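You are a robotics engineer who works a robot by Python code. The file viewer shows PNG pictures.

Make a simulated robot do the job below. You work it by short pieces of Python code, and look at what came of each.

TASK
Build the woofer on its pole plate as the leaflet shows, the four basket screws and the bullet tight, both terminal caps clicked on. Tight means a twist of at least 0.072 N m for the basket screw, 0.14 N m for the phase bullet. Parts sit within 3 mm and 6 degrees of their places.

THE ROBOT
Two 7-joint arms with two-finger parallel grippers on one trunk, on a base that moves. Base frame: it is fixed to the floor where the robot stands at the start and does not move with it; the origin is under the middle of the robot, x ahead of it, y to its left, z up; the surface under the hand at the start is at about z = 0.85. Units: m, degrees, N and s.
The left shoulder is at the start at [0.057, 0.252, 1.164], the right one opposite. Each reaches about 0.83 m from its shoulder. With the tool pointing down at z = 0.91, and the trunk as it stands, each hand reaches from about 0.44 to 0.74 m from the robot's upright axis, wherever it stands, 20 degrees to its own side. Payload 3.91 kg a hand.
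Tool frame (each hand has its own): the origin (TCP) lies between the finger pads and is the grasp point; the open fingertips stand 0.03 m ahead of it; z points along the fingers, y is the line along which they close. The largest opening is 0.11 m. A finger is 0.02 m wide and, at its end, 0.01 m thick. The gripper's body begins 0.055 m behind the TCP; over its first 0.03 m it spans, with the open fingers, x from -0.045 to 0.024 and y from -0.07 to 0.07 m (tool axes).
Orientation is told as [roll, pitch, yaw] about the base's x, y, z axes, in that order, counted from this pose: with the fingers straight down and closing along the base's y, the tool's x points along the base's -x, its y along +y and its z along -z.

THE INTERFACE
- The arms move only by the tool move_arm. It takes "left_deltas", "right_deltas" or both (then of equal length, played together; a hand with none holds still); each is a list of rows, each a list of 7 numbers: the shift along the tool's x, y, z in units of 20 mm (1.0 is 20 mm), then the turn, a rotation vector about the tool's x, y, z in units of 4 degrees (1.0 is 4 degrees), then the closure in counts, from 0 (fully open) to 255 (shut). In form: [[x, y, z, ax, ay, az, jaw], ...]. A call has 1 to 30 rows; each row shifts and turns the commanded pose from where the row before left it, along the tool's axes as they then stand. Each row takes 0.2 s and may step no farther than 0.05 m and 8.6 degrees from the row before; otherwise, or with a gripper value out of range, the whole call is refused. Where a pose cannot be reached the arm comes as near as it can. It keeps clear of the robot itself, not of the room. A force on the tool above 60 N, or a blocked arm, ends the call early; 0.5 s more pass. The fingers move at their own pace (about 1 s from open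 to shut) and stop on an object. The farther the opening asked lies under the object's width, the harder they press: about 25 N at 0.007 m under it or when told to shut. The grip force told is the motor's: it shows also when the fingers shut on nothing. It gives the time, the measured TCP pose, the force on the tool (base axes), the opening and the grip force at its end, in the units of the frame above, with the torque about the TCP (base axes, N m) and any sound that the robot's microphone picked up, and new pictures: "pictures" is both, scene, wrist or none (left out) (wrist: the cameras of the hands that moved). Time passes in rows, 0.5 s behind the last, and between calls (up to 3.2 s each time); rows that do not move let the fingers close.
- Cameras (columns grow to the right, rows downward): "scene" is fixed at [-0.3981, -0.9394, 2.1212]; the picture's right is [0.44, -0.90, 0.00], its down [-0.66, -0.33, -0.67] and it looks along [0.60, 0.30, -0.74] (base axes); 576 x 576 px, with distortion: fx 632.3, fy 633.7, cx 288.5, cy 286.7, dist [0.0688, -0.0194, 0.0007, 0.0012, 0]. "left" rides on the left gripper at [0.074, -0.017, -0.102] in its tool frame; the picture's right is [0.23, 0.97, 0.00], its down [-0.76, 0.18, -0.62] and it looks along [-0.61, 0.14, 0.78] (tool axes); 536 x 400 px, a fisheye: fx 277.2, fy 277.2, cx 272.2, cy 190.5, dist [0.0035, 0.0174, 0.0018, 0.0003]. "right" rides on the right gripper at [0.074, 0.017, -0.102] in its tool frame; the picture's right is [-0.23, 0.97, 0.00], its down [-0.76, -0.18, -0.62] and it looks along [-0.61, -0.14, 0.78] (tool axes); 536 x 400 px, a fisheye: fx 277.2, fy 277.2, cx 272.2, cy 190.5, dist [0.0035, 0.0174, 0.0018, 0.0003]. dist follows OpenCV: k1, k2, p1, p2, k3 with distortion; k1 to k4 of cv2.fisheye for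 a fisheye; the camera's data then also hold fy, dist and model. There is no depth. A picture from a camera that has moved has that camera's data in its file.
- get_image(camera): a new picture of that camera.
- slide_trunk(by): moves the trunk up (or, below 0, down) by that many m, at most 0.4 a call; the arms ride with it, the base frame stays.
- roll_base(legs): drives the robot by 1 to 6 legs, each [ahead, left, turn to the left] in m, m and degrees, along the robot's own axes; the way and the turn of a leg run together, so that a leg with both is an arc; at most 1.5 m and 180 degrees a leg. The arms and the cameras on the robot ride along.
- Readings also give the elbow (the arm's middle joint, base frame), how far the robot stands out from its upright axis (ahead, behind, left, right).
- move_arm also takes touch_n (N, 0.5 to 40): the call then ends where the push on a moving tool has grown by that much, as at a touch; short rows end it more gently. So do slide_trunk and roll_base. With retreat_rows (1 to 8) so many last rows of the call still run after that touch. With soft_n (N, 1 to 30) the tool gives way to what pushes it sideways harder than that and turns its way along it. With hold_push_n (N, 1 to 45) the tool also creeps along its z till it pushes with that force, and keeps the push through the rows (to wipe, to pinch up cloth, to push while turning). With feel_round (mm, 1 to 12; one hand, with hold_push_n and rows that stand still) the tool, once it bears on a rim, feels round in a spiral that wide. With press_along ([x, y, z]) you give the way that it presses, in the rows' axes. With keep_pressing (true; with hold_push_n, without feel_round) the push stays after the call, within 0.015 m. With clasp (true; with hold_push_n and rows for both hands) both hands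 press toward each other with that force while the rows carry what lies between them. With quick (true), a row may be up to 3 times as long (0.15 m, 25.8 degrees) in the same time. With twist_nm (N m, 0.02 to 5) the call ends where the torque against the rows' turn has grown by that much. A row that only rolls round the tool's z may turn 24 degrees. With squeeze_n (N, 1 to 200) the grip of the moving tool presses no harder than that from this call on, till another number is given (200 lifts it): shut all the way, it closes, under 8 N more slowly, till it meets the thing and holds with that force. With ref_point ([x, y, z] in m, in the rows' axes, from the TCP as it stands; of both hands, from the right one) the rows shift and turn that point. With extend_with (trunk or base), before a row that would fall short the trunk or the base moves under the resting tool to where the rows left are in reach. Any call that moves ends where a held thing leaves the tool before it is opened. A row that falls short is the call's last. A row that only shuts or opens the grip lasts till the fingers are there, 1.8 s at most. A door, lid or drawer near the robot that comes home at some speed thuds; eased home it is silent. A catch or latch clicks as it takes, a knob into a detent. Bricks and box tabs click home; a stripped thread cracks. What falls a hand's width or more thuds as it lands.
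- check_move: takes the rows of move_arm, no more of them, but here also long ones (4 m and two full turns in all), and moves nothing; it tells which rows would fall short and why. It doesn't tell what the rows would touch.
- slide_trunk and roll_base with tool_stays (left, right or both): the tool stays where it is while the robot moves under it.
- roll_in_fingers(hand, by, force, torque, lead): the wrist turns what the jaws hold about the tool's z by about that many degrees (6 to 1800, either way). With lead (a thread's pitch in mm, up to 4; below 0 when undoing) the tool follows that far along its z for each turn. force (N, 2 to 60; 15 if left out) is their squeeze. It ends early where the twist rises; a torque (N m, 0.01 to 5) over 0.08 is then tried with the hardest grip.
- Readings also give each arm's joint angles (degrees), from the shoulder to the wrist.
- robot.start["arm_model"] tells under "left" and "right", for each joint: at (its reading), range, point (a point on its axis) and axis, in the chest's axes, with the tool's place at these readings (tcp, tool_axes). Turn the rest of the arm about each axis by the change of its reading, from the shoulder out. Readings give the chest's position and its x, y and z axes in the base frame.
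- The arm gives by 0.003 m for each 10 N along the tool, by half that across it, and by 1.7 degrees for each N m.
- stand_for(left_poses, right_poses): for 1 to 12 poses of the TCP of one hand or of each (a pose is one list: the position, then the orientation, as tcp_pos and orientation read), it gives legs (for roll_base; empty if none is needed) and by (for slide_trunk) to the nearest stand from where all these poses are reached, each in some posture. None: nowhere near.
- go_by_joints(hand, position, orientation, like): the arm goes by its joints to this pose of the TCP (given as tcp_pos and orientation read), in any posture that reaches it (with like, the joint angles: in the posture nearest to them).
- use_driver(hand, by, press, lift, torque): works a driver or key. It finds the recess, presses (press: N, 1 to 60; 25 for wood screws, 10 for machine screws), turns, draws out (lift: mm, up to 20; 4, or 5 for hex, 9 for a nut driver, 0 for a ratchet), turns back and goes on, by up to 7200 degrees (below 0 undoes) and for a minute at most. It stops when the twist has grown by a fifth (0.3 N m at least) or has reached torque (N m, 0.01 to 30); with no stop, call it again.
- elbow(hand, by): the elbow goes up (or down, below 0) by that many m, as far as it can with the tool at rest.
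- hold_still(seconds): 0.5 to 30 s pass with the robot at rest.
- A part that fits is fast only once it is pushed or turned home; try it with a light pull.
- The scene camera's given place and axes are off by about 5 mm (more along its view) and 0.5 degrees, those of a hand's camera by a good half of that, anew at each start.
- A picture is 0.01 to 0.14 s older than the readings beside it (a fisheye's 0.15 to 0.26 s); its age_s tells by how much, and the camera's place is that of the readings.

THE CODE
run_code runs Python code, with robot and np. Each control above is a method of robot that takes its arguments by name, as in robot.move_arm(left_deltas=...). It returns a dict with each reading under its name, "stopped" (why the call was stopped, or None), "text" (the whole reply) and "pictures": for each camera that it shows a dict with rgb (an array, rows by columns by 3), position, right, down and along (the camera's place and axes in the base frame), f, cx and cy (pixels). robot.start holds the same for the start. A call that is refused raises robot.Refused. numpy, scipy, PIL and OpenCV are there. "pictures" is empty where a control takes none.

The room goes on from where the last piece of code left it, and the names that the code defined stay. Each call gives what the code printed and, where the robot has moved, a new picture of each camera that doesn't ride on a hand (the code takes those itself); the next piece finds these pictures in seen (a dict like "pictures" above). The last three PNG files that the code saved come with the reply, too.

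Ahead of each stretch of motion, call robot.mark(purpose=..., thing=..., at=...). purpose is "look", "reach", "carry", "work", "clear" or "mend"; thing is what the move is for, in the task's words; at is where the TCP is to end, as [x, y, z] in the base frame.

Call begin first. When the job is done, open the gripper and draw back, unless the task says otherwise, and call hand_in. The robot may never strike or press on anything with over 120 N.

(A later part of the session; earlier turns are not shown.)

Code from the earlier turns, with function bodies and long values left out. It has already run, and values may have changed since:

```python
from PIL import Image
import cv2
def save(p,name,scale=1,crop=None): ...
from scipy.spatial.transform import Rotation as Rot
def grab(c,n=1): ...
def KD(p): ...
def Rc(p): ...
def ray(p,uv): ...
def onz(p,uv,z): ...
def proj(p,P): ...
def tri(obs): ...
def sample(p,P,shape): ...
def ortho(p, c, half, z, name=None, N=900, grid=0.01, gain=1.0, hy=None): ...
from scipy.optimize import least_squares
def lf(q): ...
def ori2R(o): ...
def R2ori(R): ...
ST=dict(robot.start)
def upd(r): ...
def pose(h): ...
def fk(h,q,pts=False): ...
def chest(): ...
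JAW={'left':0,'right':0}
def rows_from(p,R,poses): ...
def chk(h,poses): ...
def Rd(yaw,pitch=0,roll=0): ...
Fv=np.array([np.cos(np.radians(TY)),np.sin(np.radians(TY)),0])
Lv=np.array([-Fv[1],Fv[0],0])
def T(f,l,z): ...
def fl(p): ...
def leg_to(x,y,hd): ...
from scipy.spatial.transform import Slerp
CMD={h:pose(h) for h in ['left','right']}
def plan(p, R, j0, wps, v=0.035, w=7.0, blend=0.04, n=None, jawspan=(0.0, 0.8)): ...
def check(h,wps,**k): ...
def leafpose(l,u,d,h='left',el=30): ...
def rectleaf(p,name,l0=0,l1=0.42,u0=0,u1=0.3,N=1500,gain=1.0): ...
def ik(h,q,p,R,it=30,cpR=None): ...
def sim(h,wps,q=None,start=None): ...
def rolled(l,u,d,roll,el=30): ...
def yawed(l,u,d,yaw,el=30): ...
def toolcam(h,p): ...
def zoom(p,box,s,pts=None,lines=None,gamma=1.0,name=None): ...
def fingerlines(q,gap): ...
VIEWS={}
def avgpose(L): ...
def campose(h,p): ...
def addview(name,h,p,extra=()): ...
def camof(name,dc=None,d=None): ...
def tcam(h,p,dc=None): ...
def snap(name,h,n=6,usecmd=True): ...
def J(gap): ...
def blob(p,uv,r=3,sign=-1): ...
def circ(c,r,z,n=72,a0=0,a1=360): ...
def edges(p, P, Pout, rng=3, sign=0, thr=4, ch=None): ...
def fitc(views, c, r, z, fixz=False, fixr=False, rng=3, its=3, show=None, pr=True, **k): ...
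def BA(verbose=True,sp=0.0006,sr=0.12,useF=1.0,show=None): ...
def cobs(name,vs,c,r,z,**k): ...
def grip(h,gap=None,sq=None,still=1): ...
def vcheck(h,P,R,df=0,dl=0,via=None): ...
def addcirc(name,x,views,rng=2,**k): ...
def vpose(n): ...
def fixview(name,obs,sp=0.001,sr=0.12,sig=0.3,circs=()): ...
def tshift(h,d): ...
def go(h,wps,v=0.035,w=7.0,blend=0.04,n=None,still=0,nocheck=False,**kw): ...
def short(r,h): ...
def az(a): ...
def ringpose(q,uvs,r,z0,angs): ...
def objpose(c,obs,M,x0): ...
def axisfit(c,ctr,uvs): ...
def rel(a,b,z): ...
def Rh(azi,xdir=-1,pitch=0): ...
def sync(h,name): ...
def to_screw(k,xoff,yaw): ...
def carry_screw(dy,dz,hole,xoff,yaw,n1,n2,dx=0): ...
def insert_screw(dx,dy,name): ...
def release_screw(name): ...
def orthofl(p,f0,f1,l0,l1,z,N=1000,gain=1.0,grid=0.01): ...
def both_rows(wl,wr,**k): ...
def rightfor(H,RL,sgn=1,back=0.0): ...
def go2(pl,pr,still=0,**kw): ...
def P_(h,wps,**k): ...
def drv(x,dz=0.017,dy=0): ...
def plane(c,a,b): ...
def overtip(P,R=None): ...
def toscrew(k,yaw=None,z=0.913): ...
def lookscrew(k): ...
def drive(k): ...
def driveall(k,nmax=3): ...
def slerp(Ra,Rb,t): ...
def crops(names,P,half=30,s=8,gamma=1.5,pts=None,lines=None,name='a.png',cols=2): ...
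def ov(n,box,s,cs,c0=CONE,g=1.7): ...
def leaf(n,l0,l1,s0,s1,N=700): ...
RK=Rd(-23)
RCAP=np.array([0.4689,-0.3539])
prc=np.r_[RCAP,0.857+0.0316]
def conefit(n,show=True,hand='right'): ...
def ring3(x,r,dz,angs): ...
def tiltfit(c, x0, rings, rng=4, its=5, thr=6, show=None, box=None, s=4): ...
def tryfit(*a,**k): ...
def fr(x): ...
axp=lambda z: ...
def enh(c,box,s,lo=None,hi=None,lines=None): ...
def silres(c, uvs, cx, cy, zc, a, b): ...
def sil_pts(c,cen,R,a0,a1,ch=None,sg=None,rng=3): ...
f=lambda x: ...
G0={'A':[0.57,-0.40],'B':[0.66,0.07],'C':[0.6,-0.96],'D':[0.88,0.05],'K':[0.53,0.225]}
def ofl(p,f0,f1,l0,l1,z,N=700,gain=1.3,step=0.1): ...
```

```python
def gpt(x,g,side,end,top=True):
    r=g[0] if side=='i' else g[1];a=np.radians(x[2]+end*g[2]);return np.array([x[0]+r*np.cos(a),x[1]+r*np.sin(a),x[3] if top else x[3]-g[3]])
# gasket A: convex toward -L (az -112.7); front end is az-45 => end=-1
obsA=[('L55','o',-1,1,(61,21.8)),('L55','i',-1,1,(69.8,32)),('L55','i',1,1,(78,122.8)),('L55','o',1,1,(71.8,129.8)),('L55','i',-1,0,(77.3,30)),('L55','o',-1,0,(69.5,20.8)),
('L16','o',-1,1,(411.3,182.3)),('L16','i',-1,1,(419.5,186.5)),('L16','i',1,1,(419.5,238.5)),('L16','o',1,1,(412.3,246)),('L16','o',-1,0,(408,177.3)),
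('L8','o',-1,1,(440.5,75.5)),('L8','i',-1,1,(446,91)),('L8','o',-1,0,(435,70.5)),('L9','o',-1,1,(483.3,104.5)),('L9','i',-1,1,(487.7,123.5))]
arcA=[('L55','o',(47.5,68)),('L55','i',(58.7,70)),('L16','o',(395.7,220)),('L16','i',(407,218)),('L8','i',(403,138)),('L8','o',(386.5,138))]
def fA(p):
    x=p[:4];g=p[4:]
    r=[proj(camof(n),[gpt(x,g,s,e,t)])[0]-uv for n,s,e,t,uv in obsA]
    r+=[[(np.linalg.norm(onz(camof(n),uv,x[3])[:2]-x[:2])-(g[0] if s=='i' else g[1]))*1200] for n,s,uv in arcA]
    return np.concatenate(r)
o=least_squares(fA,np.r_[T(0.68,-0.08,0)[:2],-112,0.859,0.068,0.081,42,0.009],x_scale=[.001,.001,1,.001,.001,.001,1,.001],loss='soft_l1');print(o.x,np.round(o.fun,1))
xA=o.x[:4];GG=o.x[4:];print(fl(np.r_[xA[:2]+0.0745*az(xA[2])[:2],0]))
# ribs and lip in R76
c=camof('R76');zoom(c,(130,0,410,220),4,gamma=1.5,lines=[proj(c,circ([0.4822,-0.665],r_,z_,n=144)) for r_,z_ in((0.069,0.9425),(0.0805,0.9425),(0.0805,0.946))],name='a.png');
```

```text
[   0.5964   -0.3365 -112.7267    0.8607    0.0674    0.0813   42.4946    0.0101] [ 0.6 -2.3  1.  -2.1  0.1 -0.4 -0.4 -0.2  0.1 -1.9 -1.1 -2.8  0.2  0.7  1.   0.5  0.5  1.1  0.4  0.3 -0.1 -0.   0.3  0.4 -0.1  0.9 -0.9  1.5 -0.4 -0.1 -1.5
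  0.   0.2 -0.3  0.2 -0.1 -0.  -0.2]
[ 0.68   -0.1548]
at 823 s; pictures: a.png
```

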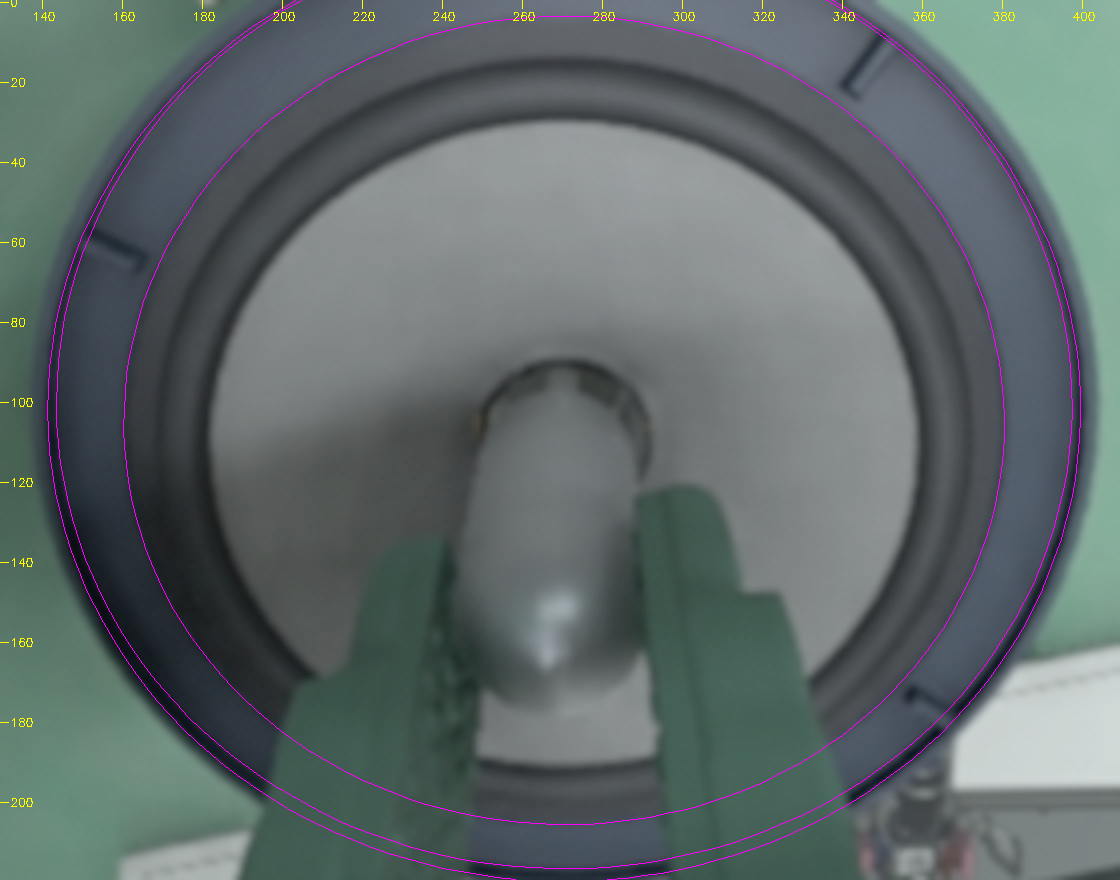

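```python
def P6(p,R): return [float(x) for x in p]+[float(x) for x in R2ori(R)]
PW=np.array([0.4815,-0.6655])
def slot(a,z=0.98,r=0.073): return np.r_[PW+r*az(a)[:2],z]
TB=np.r_[PW+0.098*az(167.9)[:2],0.985];TR=np.r_[PW+0.098*az(146.7)[:2],0.985]
pK=T(0.402,0.412,0.889);pBg=T(0.578,0.325,0.887);pD=T(0.845,0.432,0.887);pC=T(0.94,-0.667,0.887);pA=T(0.68,-0.155,0.887)
def sf(name,**k):
    r=robot.stand_for(**k)
    if r is None: print(name,None);return
    legs=r.get('legs');x,y,h=ST['robot x, y, heading']
    if legs is None: print(name,r.get('text'));return
    for a,b,t in legs:
        th=np.radians(t);V=np.eye(2) if abs(th)<1e-6 else np.array([[np.sin(th),-(1-np.cos(th))],[1-np.cos(th),np.sin(th)]])/th
        d=V@[a,b];c,s=np.cos(np.radians(h)),np.sin(np.radians(h));x+=c*d[0]-s*d[1];y+=s*d[0]+c*d[1];h+=t
    print(name,legs,'by',r.get('by'),'-> f,l',np.round(fl(np.array([x,y,0])),3),'heading',h)
sf('K',left_poses=[P6(pK,Rd(20))])
sf('K+TB',left_poses=[P6(pK,Rd(20)),P6(TB,Rd(-23))])
sf('K+TB+B+front',left_poses=[P6(pK,Rd(20)),P6(TB,Rd(-23)),P6(pBg,Rd(67)),P6(slot(157.3),Rd(67))])
sf('all left',left_poses=[P6(pK,Rd(20)),P6(TB,Rd(-23)),P6(pBg,Rd(67)),P6(slot(157.3),Rd(67)),P6(pD,Rd(-40)),P6(slot(67.3),Rd(-23))])
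sf('D',left_poses=[P6(pD,Rd(-40))])
sf('D+left',left_poses=[P6(pD,Rd(-40)),P6(slot(67.3),Rd(-23))])
sf('C',right_poses=[P6(pC,Rd(-23))])
sf('C+right',right_poses=[P6(pC,Rd(-23)),P6(slot(-112.7),Rd(-23))])
sf('C tilt',right_poses=[P6(pC,Rd(-23,-25)),P6(slot(-112.7),Rd(-23,-25))])
print(Rd(-23,-25)[:,2])
```

```text
K [[0.0, 0.15, 0.0]] by 0.0 -> f,l [ 0.143 -0.266] heading -23.0
K+TB [[0.075, 0.075, 0.0]] by -0.1 -> f,l [ 0.218 -0.341] heading -23.0
K+TB+B+front [[0.075, 0.075, 0.0]] by -0.1 -> f,l [ 0.218 -0.341] heading -23.0
all left [[0.0, 0.375, 0.0], [0.0, 0.0, -60.0]] by -0.1 -> f,l [ 0.144 -0.041] heading -83.0
D [[0.15, 0.45, 0.0]] by 0.0 -> f,l [0.295 0.034] heading -23.0
D+left [[0.0, 0.375, 0.0], [0.0, 0.0, -60.0]] by 0.0 -> f,l [ 0.144 -0.041] heading -83.0
C [[0.075, 0.075, 0.0], [0.0, 0.0, 30.0]] by 0.0 -> f,l [ 0.218 -0.341] heading 7.0
C+right [[0.075, 0.075, 0.0], [0.0, 0.0, 30.0]] by 0.0 -> f,l [ 0.218 -0.341] heading 7.0
C tilt [[0.15, 0.075, 0.0]] by 0.0 -> f,l [ 0.293 -0.341] heading -23.0
[ 0.389  -0.1651 -0.9063]
at 823 s; pictures: scene
```

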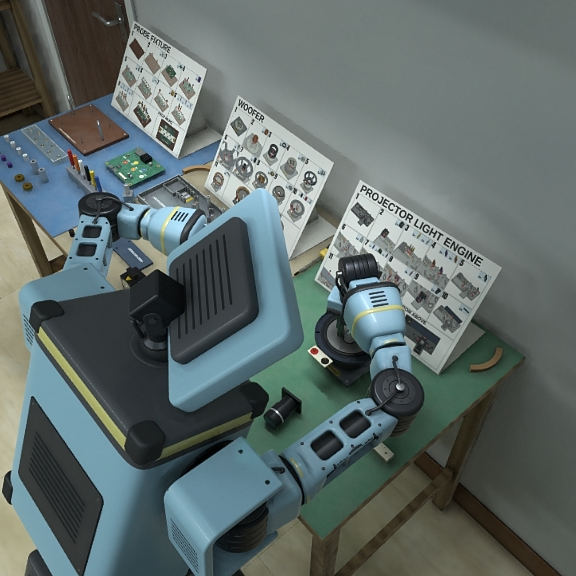

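```python
am=robot.start['arm_model']['left'];print(np.round(am['point'],3),am['tcp'],am['at'])
im=ofl(camof('R53'),-0.1,0.5,-0.7,-0.1,0.85,N=700)
save(camof('R53'),'a.png',2)
save(camof('RdR44'),'b.png',2)
```

```text
[[ 0.02   0.182  0.   ]
 [ 0.02   0.252  0.   ]
 [ 0.098  0.257  0.063]
 [ 0.275  0.24   0.216]
 [ 0.276  0.142  0.248]
 [ 0.23  -0.06   0.274]
 [ 0.253 -0.06   0.224]] [0.3077, -0.0599, 0.1006] [128.97, 2.92, -76.17, 98.04, -72.86, 101.84, -81.25]
at 823 s; pictures: a.png, b.png
```

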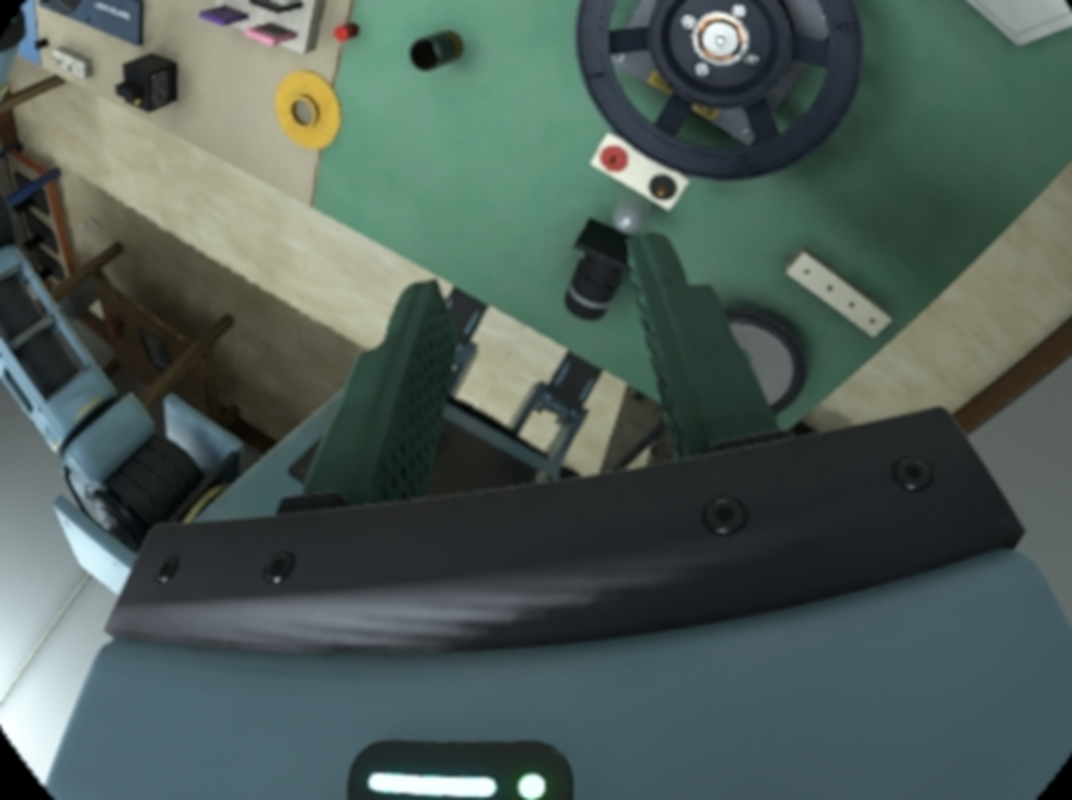

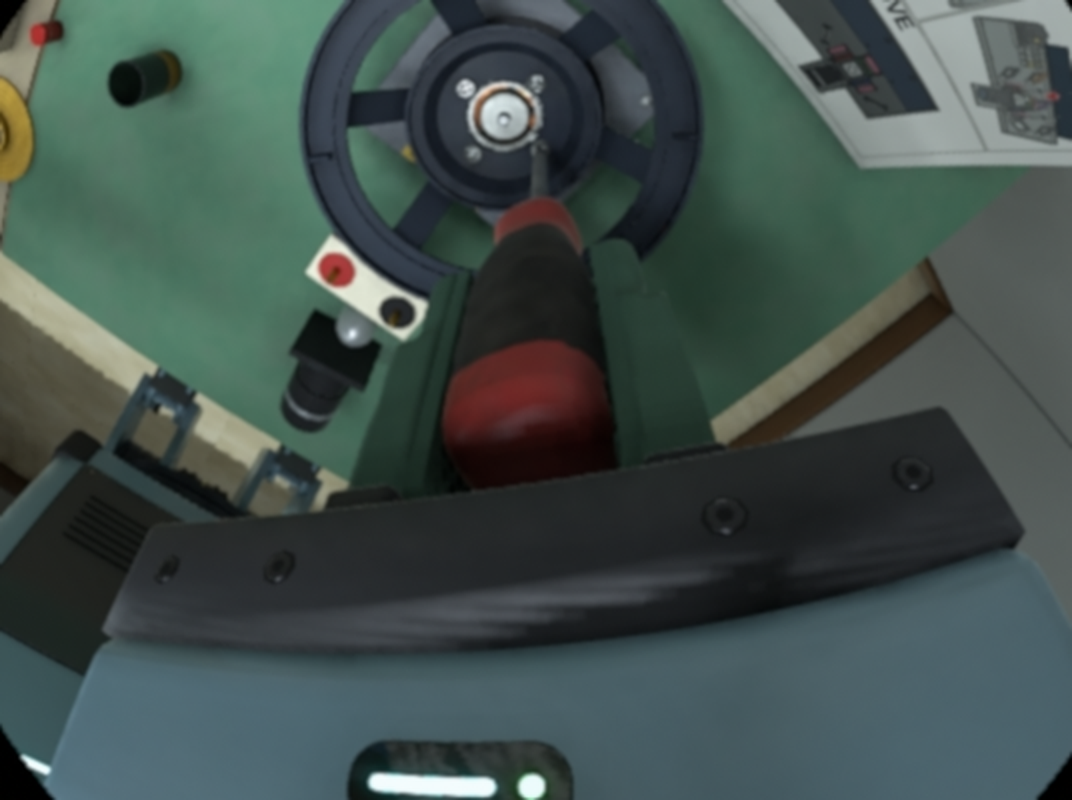

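```python
X,res=tri([(camof('RdR44'),(38,219)),(camof('R33'),(176,204))]);print(X,res,fl(X))
Image.fromarray(np.vstack([np.hstack([camof(n)['rgb'] for n in ns]) for ns in(('R33','R34','R43'),('R56','R41','R83'))])).save('c.png')
def chest_at(f,l,hd):
    x0,y0,h0=ST['robot x, y, heading'];cp,cR=chest()
    Rz=Rot.from_euler('z',hd-h0,degrees=True).as_matrix()
    return T(f,l,0)+Rz@(cp-[x0,y0,0]),Rz@cR
RNG=np.array(robot.start['arm_model']['left']['range'])
def reach(h,stand,p,R,q0=None):
    cpR=chest_at(*stand);q=np.array(q0 if q0 is not None else ([108,35,-86,100,-95,90,-110] if h=='left' else [112,20,-88,90,-92,92,-90]),float)
    tp,TR=fk(h,q);p0=cpR[0]+cpR[1]@tp;R0_=cpR[1]@TR
    sl=Slerp([0,1],Rot.from_matrix([R0_,R]))
    for t in np.linspace(0.1,1,10): q,e=ik(h,q,p0+(p-p0)*t,sl(t).as_matrix(),cpR=cpR)
    return np.round(q).astype(int).tolist(),round(float(e),3)
for st in((0.14,-0.415,-23),(0.18,-0.25,-30),(0.2,-0.15,-40),(0.2,-0.1,-50),(0.2,-0.05,-55),(0.2,0.0,-60)):
    print(st)
    for nm,p,R in(('K',pK,Rd(20)),('TB',TB,Rd(-23)),('B',pBg,Rd(67)),('front',slot(157.3),Rd(67)),('D',pD,Rd(-30)),('left',slot(67.3),Rd(-23))):
        print('   ',nm,reach('left',st,p,R))
```

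```text
[ 0.0384 -0.2918  0.8378] [array([-0.6, -0.5]), array([0.6, 0.4])] [ 0.148  -0.2544]
(0.14, -0.415, -23)
    K ([98, 91, -96, 45, -74, 75, -185], 0.0)
    TB ([112, 8, -85, 90, -92, 95, -98], 0.0)
    B ([99, 71, -85, 40, -86, 80, -121], 0.0)
    front ([111, 10, -83, 87, -94, 96, -13], 0.0)
    D ([105, 44, -84, 6, -91, 78, -225], 0.223)
    left ([112, 16, -85, 77, -93, 94, -119], 0.0)
(0.18, -0.25, -30)
    K ([99, 126, -100, 103, -86, 66, -155], 0.0)
    TB ([113, -11, -85, 72, -93, 94, -90], 0.0)
    B ([97, 100, -90, 100, -90, 72, -84], 0.0)
    front ([111, -8, -84, 72, -96, 95, -3], 0.0)
    D ([104, 46, -84, 4, -90, 81, -222], 0.078)
    left ([113, 2, -85, 72, -93, 94, -104], 0.0)
(0.2, -0.15, -40)
    K ([95, 148, -107, 124, -91, 58, -146], 0.0)
    TB ([113, -17, -85, 58, -94, 94, -88], 0.0)
    B ([96, 118, -95, 122, -94, 67, -68], 0.0)
    front ([111, -14, -83, 60, -96, 95, 0], 0.0)
    D ([101, 67, -86, 33, -85, 81, -205], 0.0)
    left ([113, 0, -85, 67, -94, 94, -96], 0.0)
(0.2, -0.1, -50)
    K ([87, 161, -116, 130, -91, 47, -146], 0.0)
    TB ([113, -13, -85, 56, -94, 94, -85], 0.0)
    B ([95, 131, -100, 131, -97, 62, -63], 0.0)
    front ([111, -9, -83, 59, -96, 95, 4], 0.0)
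    D ([98, 89, -91, 59, -81, 75, -192], 0.0)
    left ([112, 6, -85, 69, -94, 94, -91], 0.0)
(0.2, -0.05, -55)
    K ([76, 162, -124, 137, -94, 33, -140], 0.0)
    TB ([114, -17, -85, 42, -94, 93, -89], 0.0)
    B ([93, 136, -102, 138, -101, 60, -54], 0.0)
    front ([112, -12, -83, 47, -97, 94, 0], 0.0)
    D ([99, 98, -93, 71, -82, 73, -183], 0.0)
    left ([113, 4, -85, 61, -94, 94, -91], 0.0)
(0.2, 0.0, -60)
    K ([62, 155, -135, 143, -116, 13, -114], 0.0)
    TB ([115, -28, -85, 12, -94, 92, -102], 0.002)
    B ([91, 138, -105, 145, -105, 58, -45], 0.0)
    front ([114, -19, -83, 27, -97, 93, -7], 0.0)
    D ([99, 105, -95, 81, -83, 71, -175], 0.0)
    left ([113, 2, -85, 52, -94, 93, -93], 0.0)
at 823 s; pictures: c.png
```

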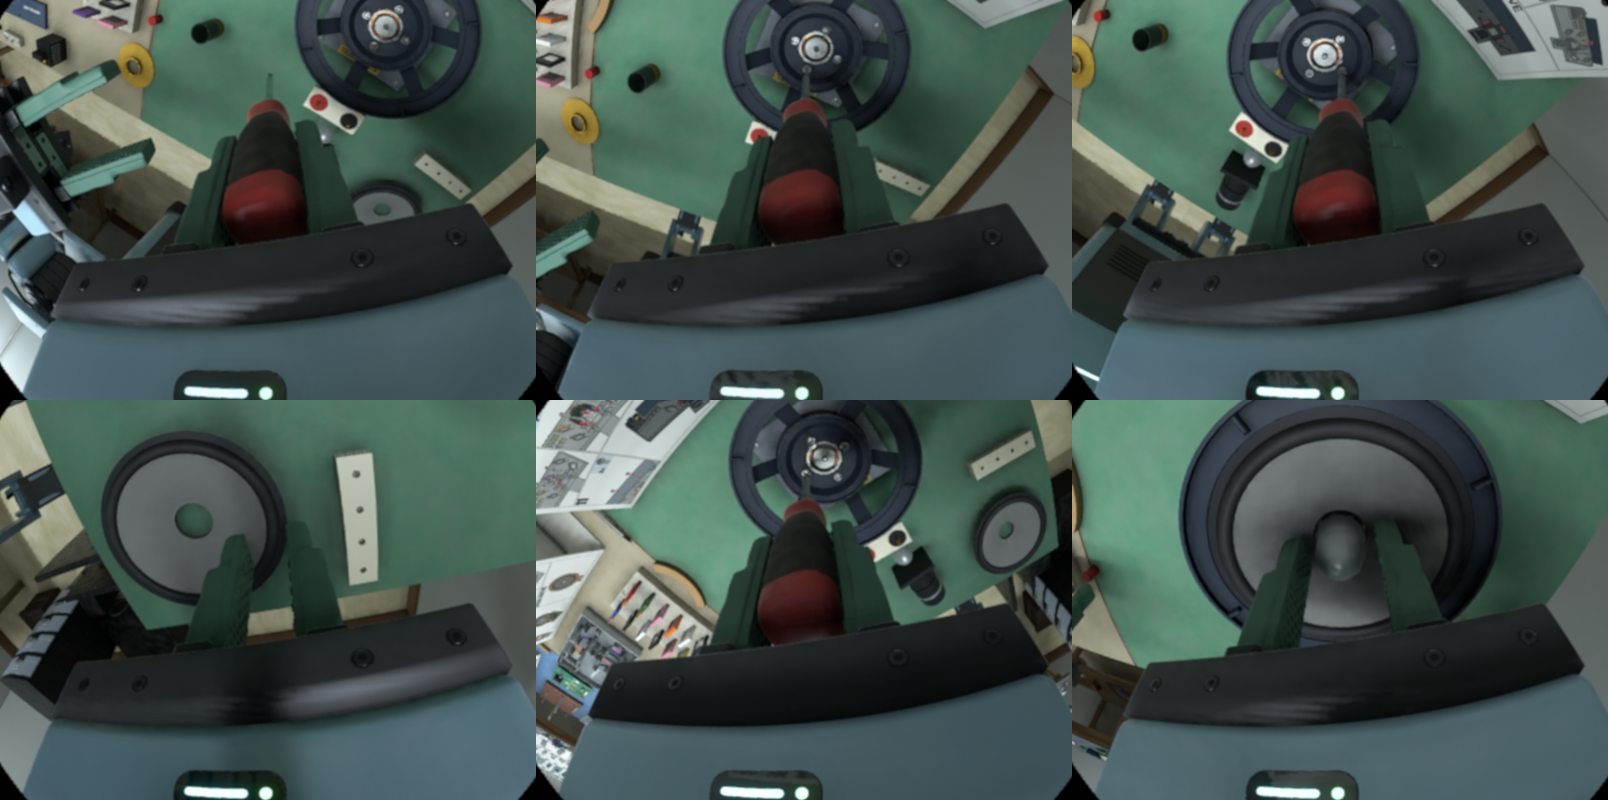

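```python
sf('far',left_poses=[P6(T(1.3,-0.1,1.2),Rd(-23))])
sf('far2',left_poses=[P6(T(1.0,-0.1,0.95),Rd(-23))])
sf('far3',left_poses=[P6(T(0.95,-0.1,0.95),Rd(-23))])
sf('CD',left_poses=[P6(pD,Rd(-10)),P6(slot(67.3),Rd(-23))],right_poses=[P6(T(0.925,-0.662,0.887),Rd(-40)),P6(slot(-112.7),Rd(-23))])
for p_,R_ in((pK,Rd(67)),(pBg,Rd(67))):
    p,R=CMD['left'];ps_=plan(p,R,0,[(p+[0,0,0.1],R),(p_+[0,0,0.1],R_),(p_,R_)],v=0.045,w=8)
    print(len(ps_),robot.check_move(left_deltas=rows_from(p,R,ps_))['text'])
for st in((0.26,-0.2,-23),(0.28,-0.2,-23),(0.28,-0.22,-23),(0.24,-0.12,-35),(0.24,-0.40,-10)):
    print(st)
    for h,nm,p,R in(('left','D',T(0.84,0.434,0.887),Rd(157-10)),('left','left',slot(67.3),Rd(157-10)),('left','A',pA,Rd(-23)),('left','back',slot(-22.7),Rd(67)),('right','C',T(0.925,-0.662,0.887),Rd(-40)),('right','right',slot(-130),Rd(-40))):
        print('   ',nm,reach(h,st,p,R))
```

```text
far legs: None
by: None
far2 [[0.075, 0.075, 0.0], [0.0, 0.0, -30.0]] by 0.0 -> f,l [ 0.218 -0.341] heading -53.0
far3 [[0.075, 0.075, 0.0], [0.0, 0.0, -30.0]] by 0.0 -> f,l [ 0.218 -0.341] heading -53.0
CD legs: None
by: None
19 every row is in reach
18 every row is in reach
(0.26, -0.2, -23)
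    D ([104, 43, -81, 14, -94, 83, -39], 0.008)
    left ([109, -14, -81, 70, -98, 97, 73], 0.0)
    A ([103, 22, -91, 108, -102, 88, -94], 0.0)
    back ([115, -43, -83, 7, -97, 90, -40], 0.018)
    C ([106, 27, -88, 18, -91, 82, -173], 0.005)
    right ([112, 65, -86, 122, -90, 92, -106], 0.0)
(0.28, -0.2, -23)
    D ([102, 51, -82, 30, -93, 83, -32], 0.0)
    left ([108, -13, -82, 75, -98, 98, 77], 0.0)
    A ([102, 23, -92, 112, -103, 88, -90], 0.0)
    back ([114, -39, -83, 17, -97, 92, -33], 0.005)
    C ([106, 36, -88, 34, -91, 82, -165], 0.0)
    right ([112, 67, -86, 126, -89, 92, -104], 0.0)
(0.28, -0.22, -23)
    D ([104, 42, -82, 8, -93, 83, -45], 0.003)
    left ([108, -9, -81, 80, -98, 98, 78], 0.0)
    A ([102, 26, -92, 114, -103, 88, -91], 0.0)
    back ([113, -32, -84, 31, -96, 93, -28], 0.0)
    C ([106, 36, -88, 39, -92, 82, -160], 0.0)
    right ([112, 64, -86, 126, -89, 92, -100], 0.0)
(0.24, -0.12, -35)
    D ([99, 72, -83, 58, -90, 80, -13], 0.0)
    left ([110, -13, -81, 59, -99, 96, 74], 0.0)
    A ([102, 24, -90, 106, -102, 88, -85], 0.0)
    back ([115, -36, -83, 8, -97, 89, -34], 0.042)
    C ([107, 19, -89, 18, -92, 80, -175], 0.092)
    right ([113, 52, -86, 102, -90, 93, -125], 0.0)
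(0.24, -0.4, -10)
    D ([105, 38, -83, 17, -95, 79, -52], 0.183)
    left ([109, 3, -82, 87, -96, 98, 60], 0.0)
    A ([104, 34, -90, 103, -100, 86, -124], 0.0)
    back ([112, -17, -84, 50, -96, 94, -36], 0.0)
    C ([105, 45, -89, 62, -93, 82, -133], 0.0)
    right ([112, 49, -86, 124, -90, 93, -75], 0.0)
at 823 s; pictures: scene
```

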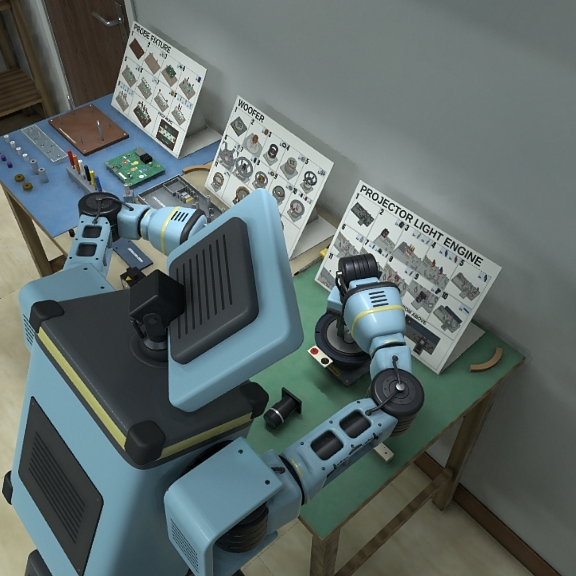

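```python
snap('L84','left');c=camof('L84');pv,Rv=vpose('L84')
o=fitc([(c,-130,85)],RCAP,0.0076,0.867,fixz=True,fixr=True,rng=2);d=o[:2]-pv[:2];print(Rv.T@(np.r_[o[:2],0.867]-pv),pv,CMD['left'][0])
prc2=np.r_[CMD['left'][0][:2]+d,prc[2]]
p,R=CMD['right']
park=T(0.70,-0.70,1.04);RP=Rd(-60)
wr=[(p+[0,0,0.055],R),(T(0.70,-0.56,1.04),Rd(-130)),(park,RP,J(0.028))]
pr=P_('right',wr,blend=0.025);pl=P_('left',[(prc2+[0,0,0.015],RK),(prc2,RK)],v=0.008)
print(len(pr),len(pl))
robot.mark(purpose='reach',thing='red terminal cap',at=[float(x) for x in prc2])
pl=[(CMD['left'][0],CMD['left'][1],JAW['left'])]*(len(pr)-len(pl))+pl
r=go2(pl,pr,still=1)
r=grip('left',sq=200,still=2)
snap('L85','left');snap('R85','right');snap('sc85','scene')
c=camof('L85');pv,Rv=vpose('L85');print(pv)
zoom(c,(230,110,310,190),11,gamma=1.6,lines=[proj(c,circ(pv[:2],0.0076,z)) for z in(0.8495,0.867)],name='a.png')
save(camof('R85'),'b.png',2)
zoom(camof('sc85'),(300,295,390,375),11,gamma=1.4,name='c.png');
```

```text
circle c=(0.4698,-0.3545) r=0.0076 z=0.8670 n=[52] medres=0.10
[-0.0018  0.0007  0.0468] [ 0.4681 -0.3545  0.9138] [ 0.4689 -0.3539  0.9136]
20 5
t=827.8 left pos=[0.4683, -0.3537, 0.8893] ori=[-0.1, 0.3, -23.0] F=[-0.2, -0.4, -0.3] T=[-0.02, -0.02, -0.01] gap=0.0271 grip=0.1 q=[99.8, 58.9, -87.4, 119.1, -101.3, 85.1, -119.6]  
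   err mm [-2.3  0.2  0.7]
t=827.8 right pos=[0.3759, -0.9159, 1.0412] ori=[0.1, 0.1, -60.0] F=[-1.2, -0.8, -0.4] T=[-0.01, -0.01, 0.01] gap=0.0278 grip=0.0 q=[113.7, 44.2, -76.6, 86.9, -91.1, 102.8, -100.6]  
   err mm [0.3 0.  1.2]
t=829.0 left pos=[0.4682, -0.3537, 0.8893] ori=[-0.1, 0.3, -23.0] F=[0.4, 0.6, -1.7] T=[-0.02, 0.01, 0.01] gap=0.0137 grip=25.6 q=[99.8, 58.9, -87.4, 119.1, -101.3, 85.1, -119.6] ['left_mean force: [0.25, 0.16, -0.35]'] 
[ 0.4691 -0.3544  0.8891]
at 829 s; pictures: scene, a.png, b.png, c.png
```

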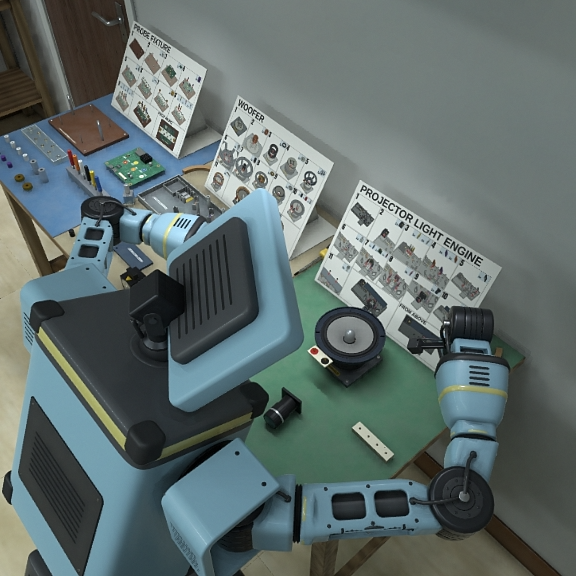

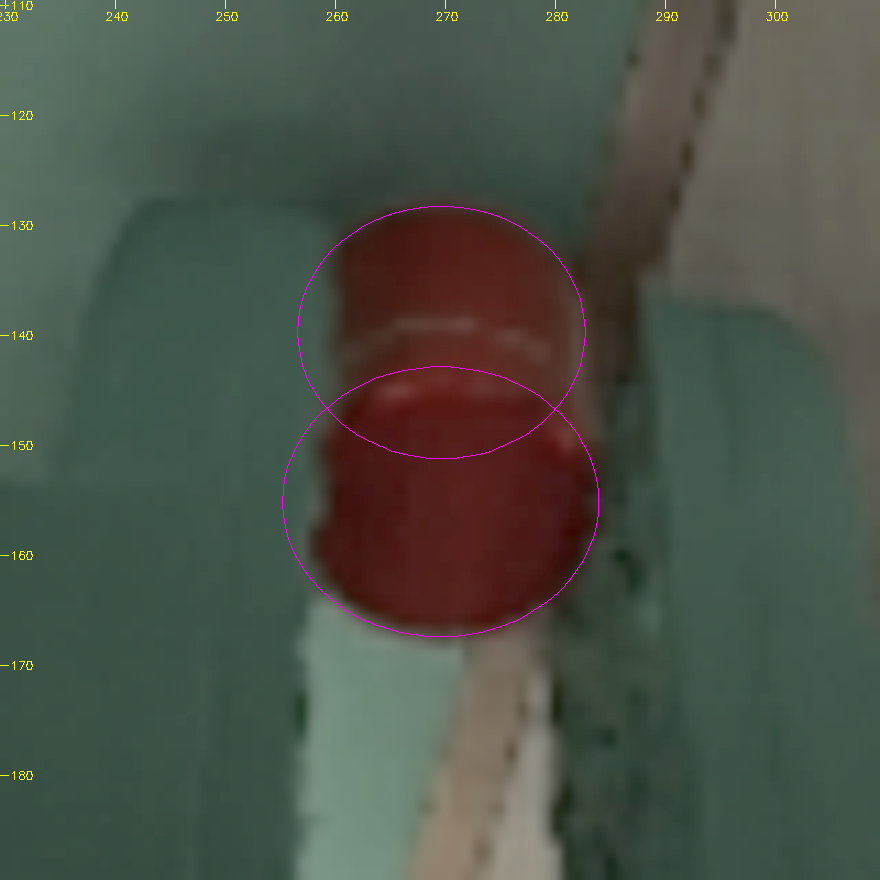

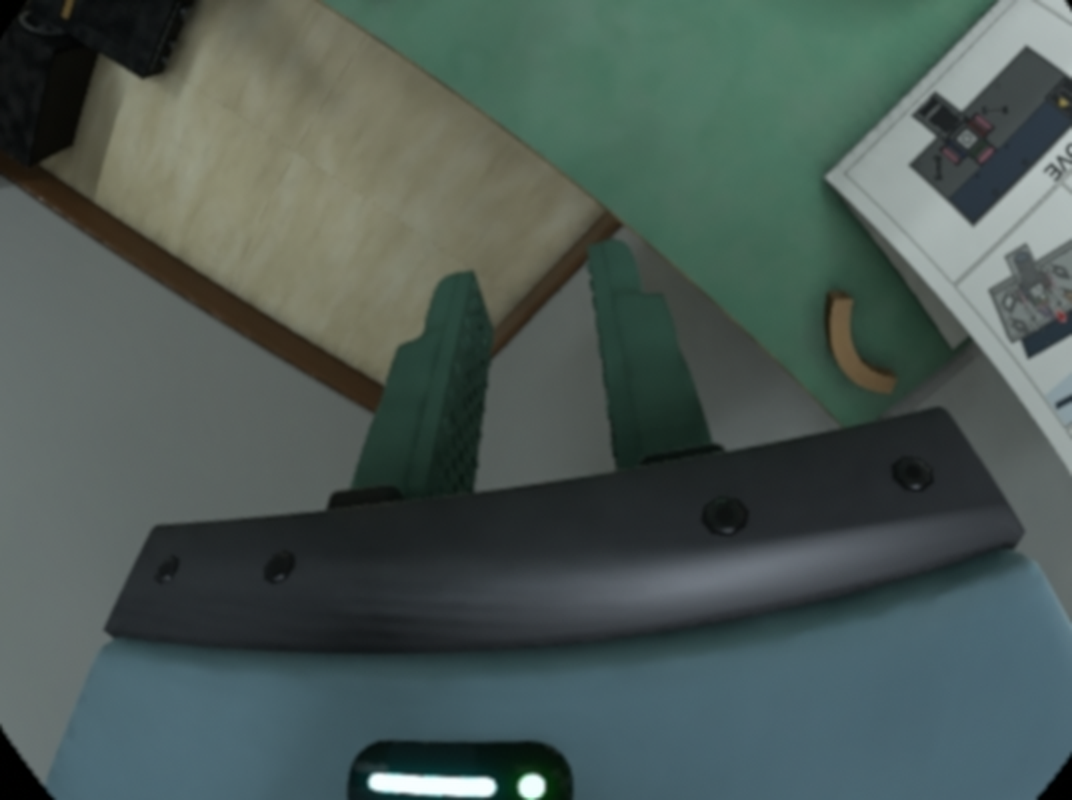

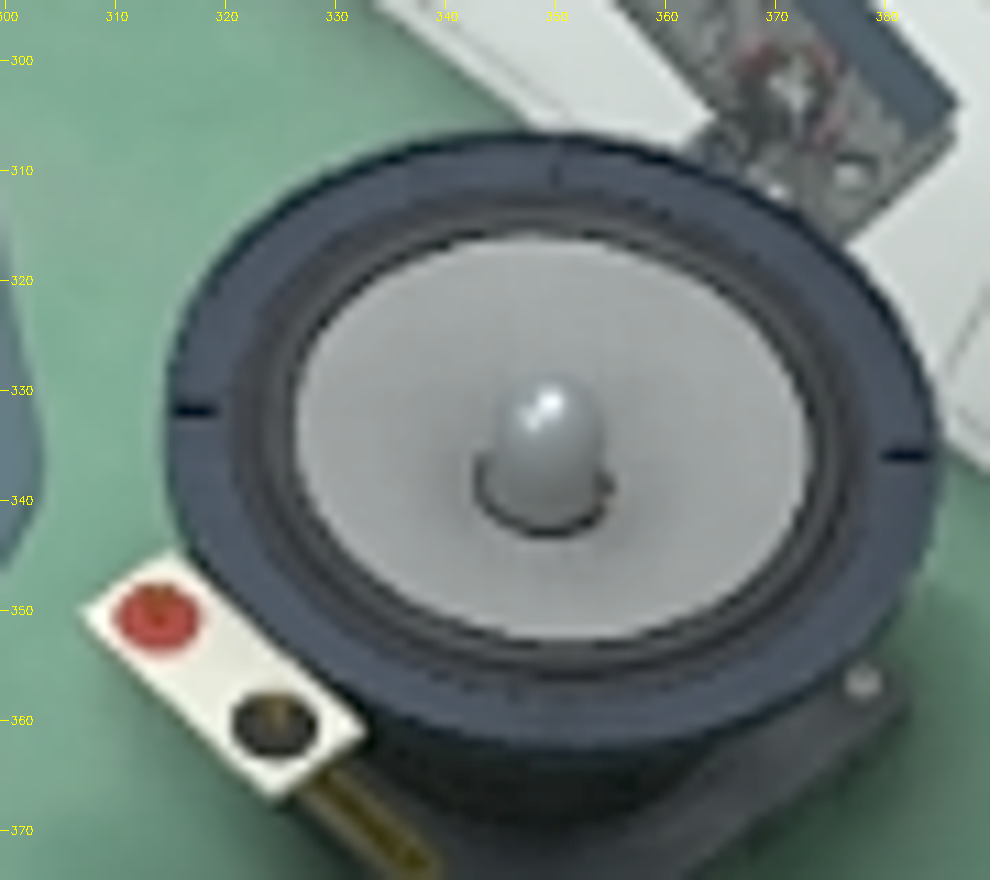

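```python
V=[camof(n) for n in('R36','R41','RdR44','R69','R50','R53')]
oR=fitc(V,TR[:2],0.009,0.942,rng=3);oB=fitc(V,TB[:2],0.009,0.942,rng=3)
crops(['R69','R72','R29','L29'],np.r_[(oR[:2]+oB[:2])/2,0.948],half=42,s=7,gamma=1.1,lines=[circ(o[:2],r_,o[3]+dz) for o in(oR,oB) for r_,dz in((o[2],0),(0.002,0),(0.002,0.013))])
```

```text
circle c=(0.3986,-0.6107) r=0.0092 z=0.9409 n=[88, 37, 88, 81, 87, 88] medres=0.37
circle c=(0.3844,-0.6443) r=0.0090 z=0.9405 n=[88, 88, 88, 68, 88, 88] medres=0.35
at 829 s; pictures: a.png
```

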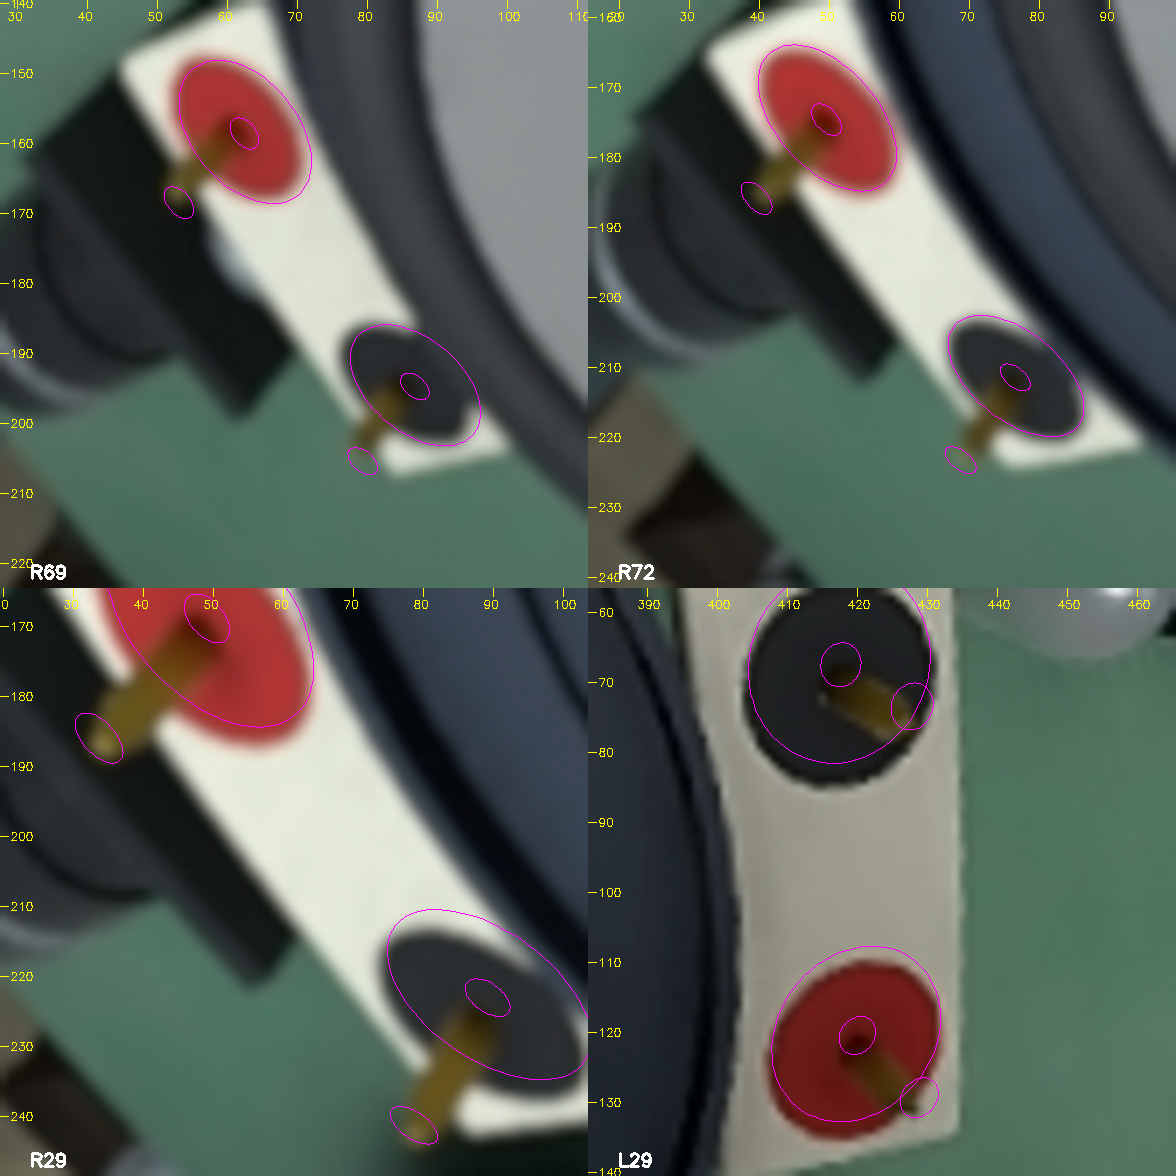

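```python
TRP=np.array([0.3986,-0.6107]);TBP=np.array([0.3846,-0.644])
p,R=CMD['left']
hov=np.r_[TRP+[0.0013,0],0.9615+0.0396]
wl=[(p+[0,0,0.05],RK),(np.r_[TRP+0.10*az(75)[:2],1.015],RK),(hov+[0,0,0.012],RK),(hov,RK)]
robot.mark(purpose='carry',thing='red terminal cap',at=[float(TRP[0]),float(TRP[1]),0.981])
r=go('left',wl,blend=0.025,still=2)
snap('L86','left');snap('sc86','scene');c=camof('L86');pv,Rv=vpose('L86');print(pv)
zoom(c,(220,90,320,190),9,gamma=1.5,lines=[proj(c,circ(pv[:2],0.009,0.9415)),proj(c,circ(pv[:2],0.0076,pv[2]-0.0396))],name='a.png')
zoom(camof('sc86'),(298,330,338,370),22,gamma=1.4,name='c.png');
```

```text
t=832.0 left pos=[0.3967, -0.6104, 1.0009] ori=[-0.1, 0.3, -23.0] F=[0.3, -0.4, -0.6] T=[0.02, 0.0, -0.01] gap=0.0137 grip=25.5 q=[113.1, 14.2, -83.4, 96.3, -90.3, 96.5, -98.0] ['left_mean force: [-0.42, -0.09, -0.5]'] 
   err mm [-3.2  0.3 -0.2] deg [0.03 0.32 0.  ]
[ 0.3981 -0.6106  1.0009]
at 832 s; pictures: scene, a.png, c.png
```

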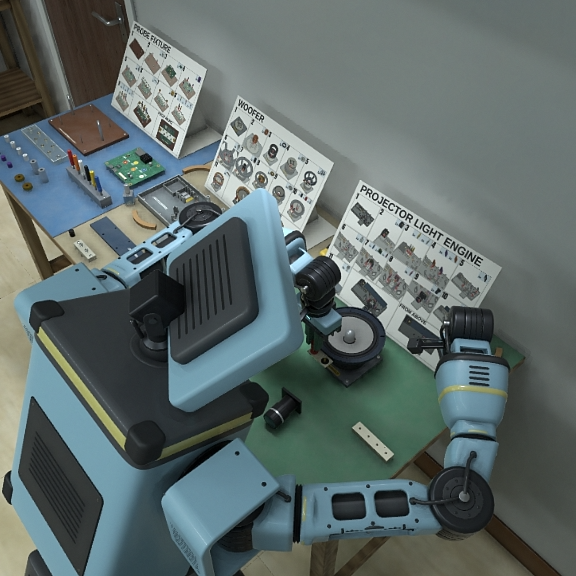

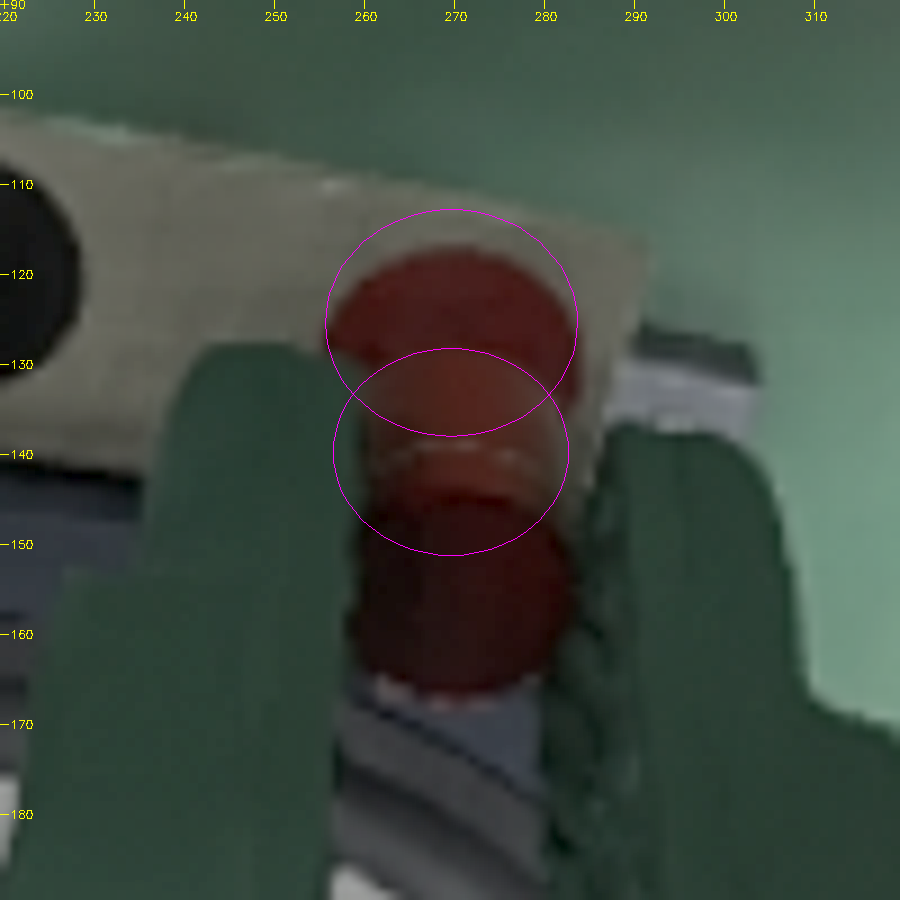

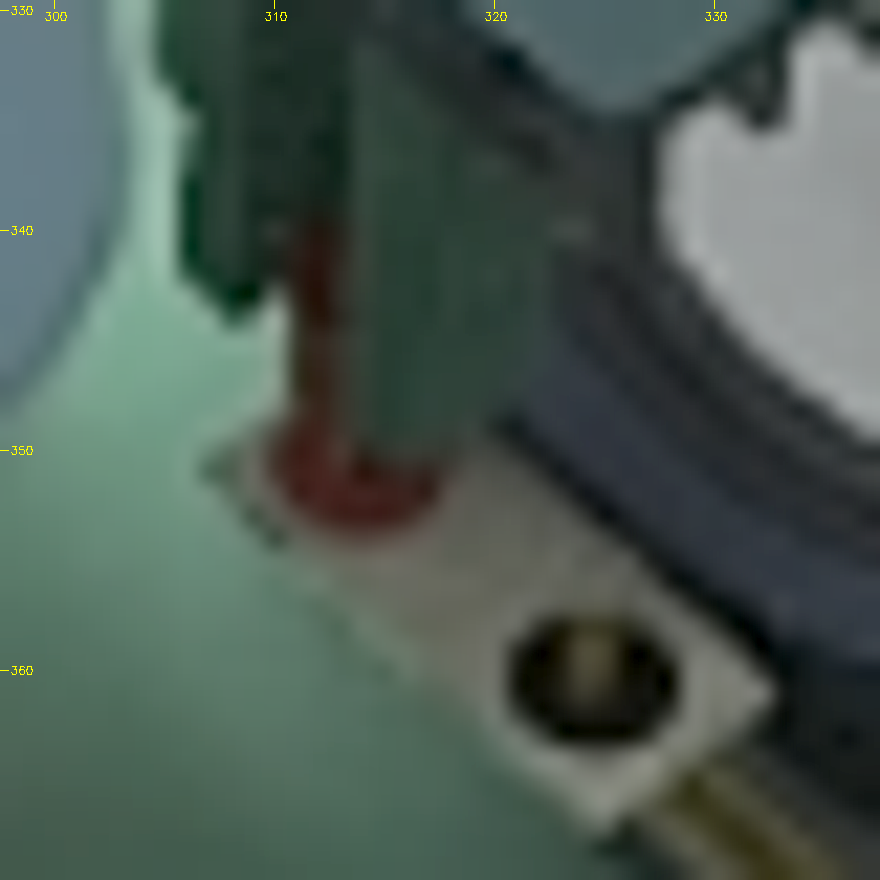

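```python
c=camof('L86');pv,Rv=vpose('L86')
def discs(n,first):
    c=camof(n);pv,Rv=vpose(n);out={}
    for z in(0.9405,0.9415,0.9425):
        a=fitc([(c,90,215) if first=='red' else (c,-150,200)],TRP+0.002*Fv[:2],0.009,z,fixz=True,fixr=True,rng=2.5,pr=False)
        b=fitc([(c,20,330) if first=='red' else (c,90,215)],TBP+0.002*Fv[:2],0.009,z,fixz=True,fixr=True,rng=2.5,pr=False)
        print(z,'red',Rv.T@(np.r_[a[:2],z]-pv),'black',Rv.T@(np.r_[b[:2],z]-pv),'spacing',np.linalg.norm(a[:2]-b[:2]).round(4))
discs('L86','red')
tryfit([(c,20,330)],TBP+0.002*Fv[:2],0.009,0.9415,fixz=True,rng=2.5)
o=tryfit([(c,95,135),(c,190,240)],PW,0.0544,0.9425,fixr=True,rng=4)
zoom(c,(130,70,390,240),4,gamma=1.5,name='a.png');
```

```text
0.9405 red [-0.0033  0.0009  0.0604] black [-0.0034 -0.0358  0.0604] spacing 0.0367
0.9415 red [-0.0029  0.0008  0.0594] black [-0.003  -0.0357  0.0594] spacing 0.0365
0.9425 red [-0.0025  0.0007  0.0584] black [-0.0026 -0.0356  0.0584] spacing 0.0363
circle c=(0.3872,-0.6448) r=0.0095 z=0.9415 n=[77] medres=0.05
circle c=(0.4825,-0.6658) r=0.0544 z=0.9430 n=[7, 12] medres=0.05
at 832 s; pictures: a.png
```

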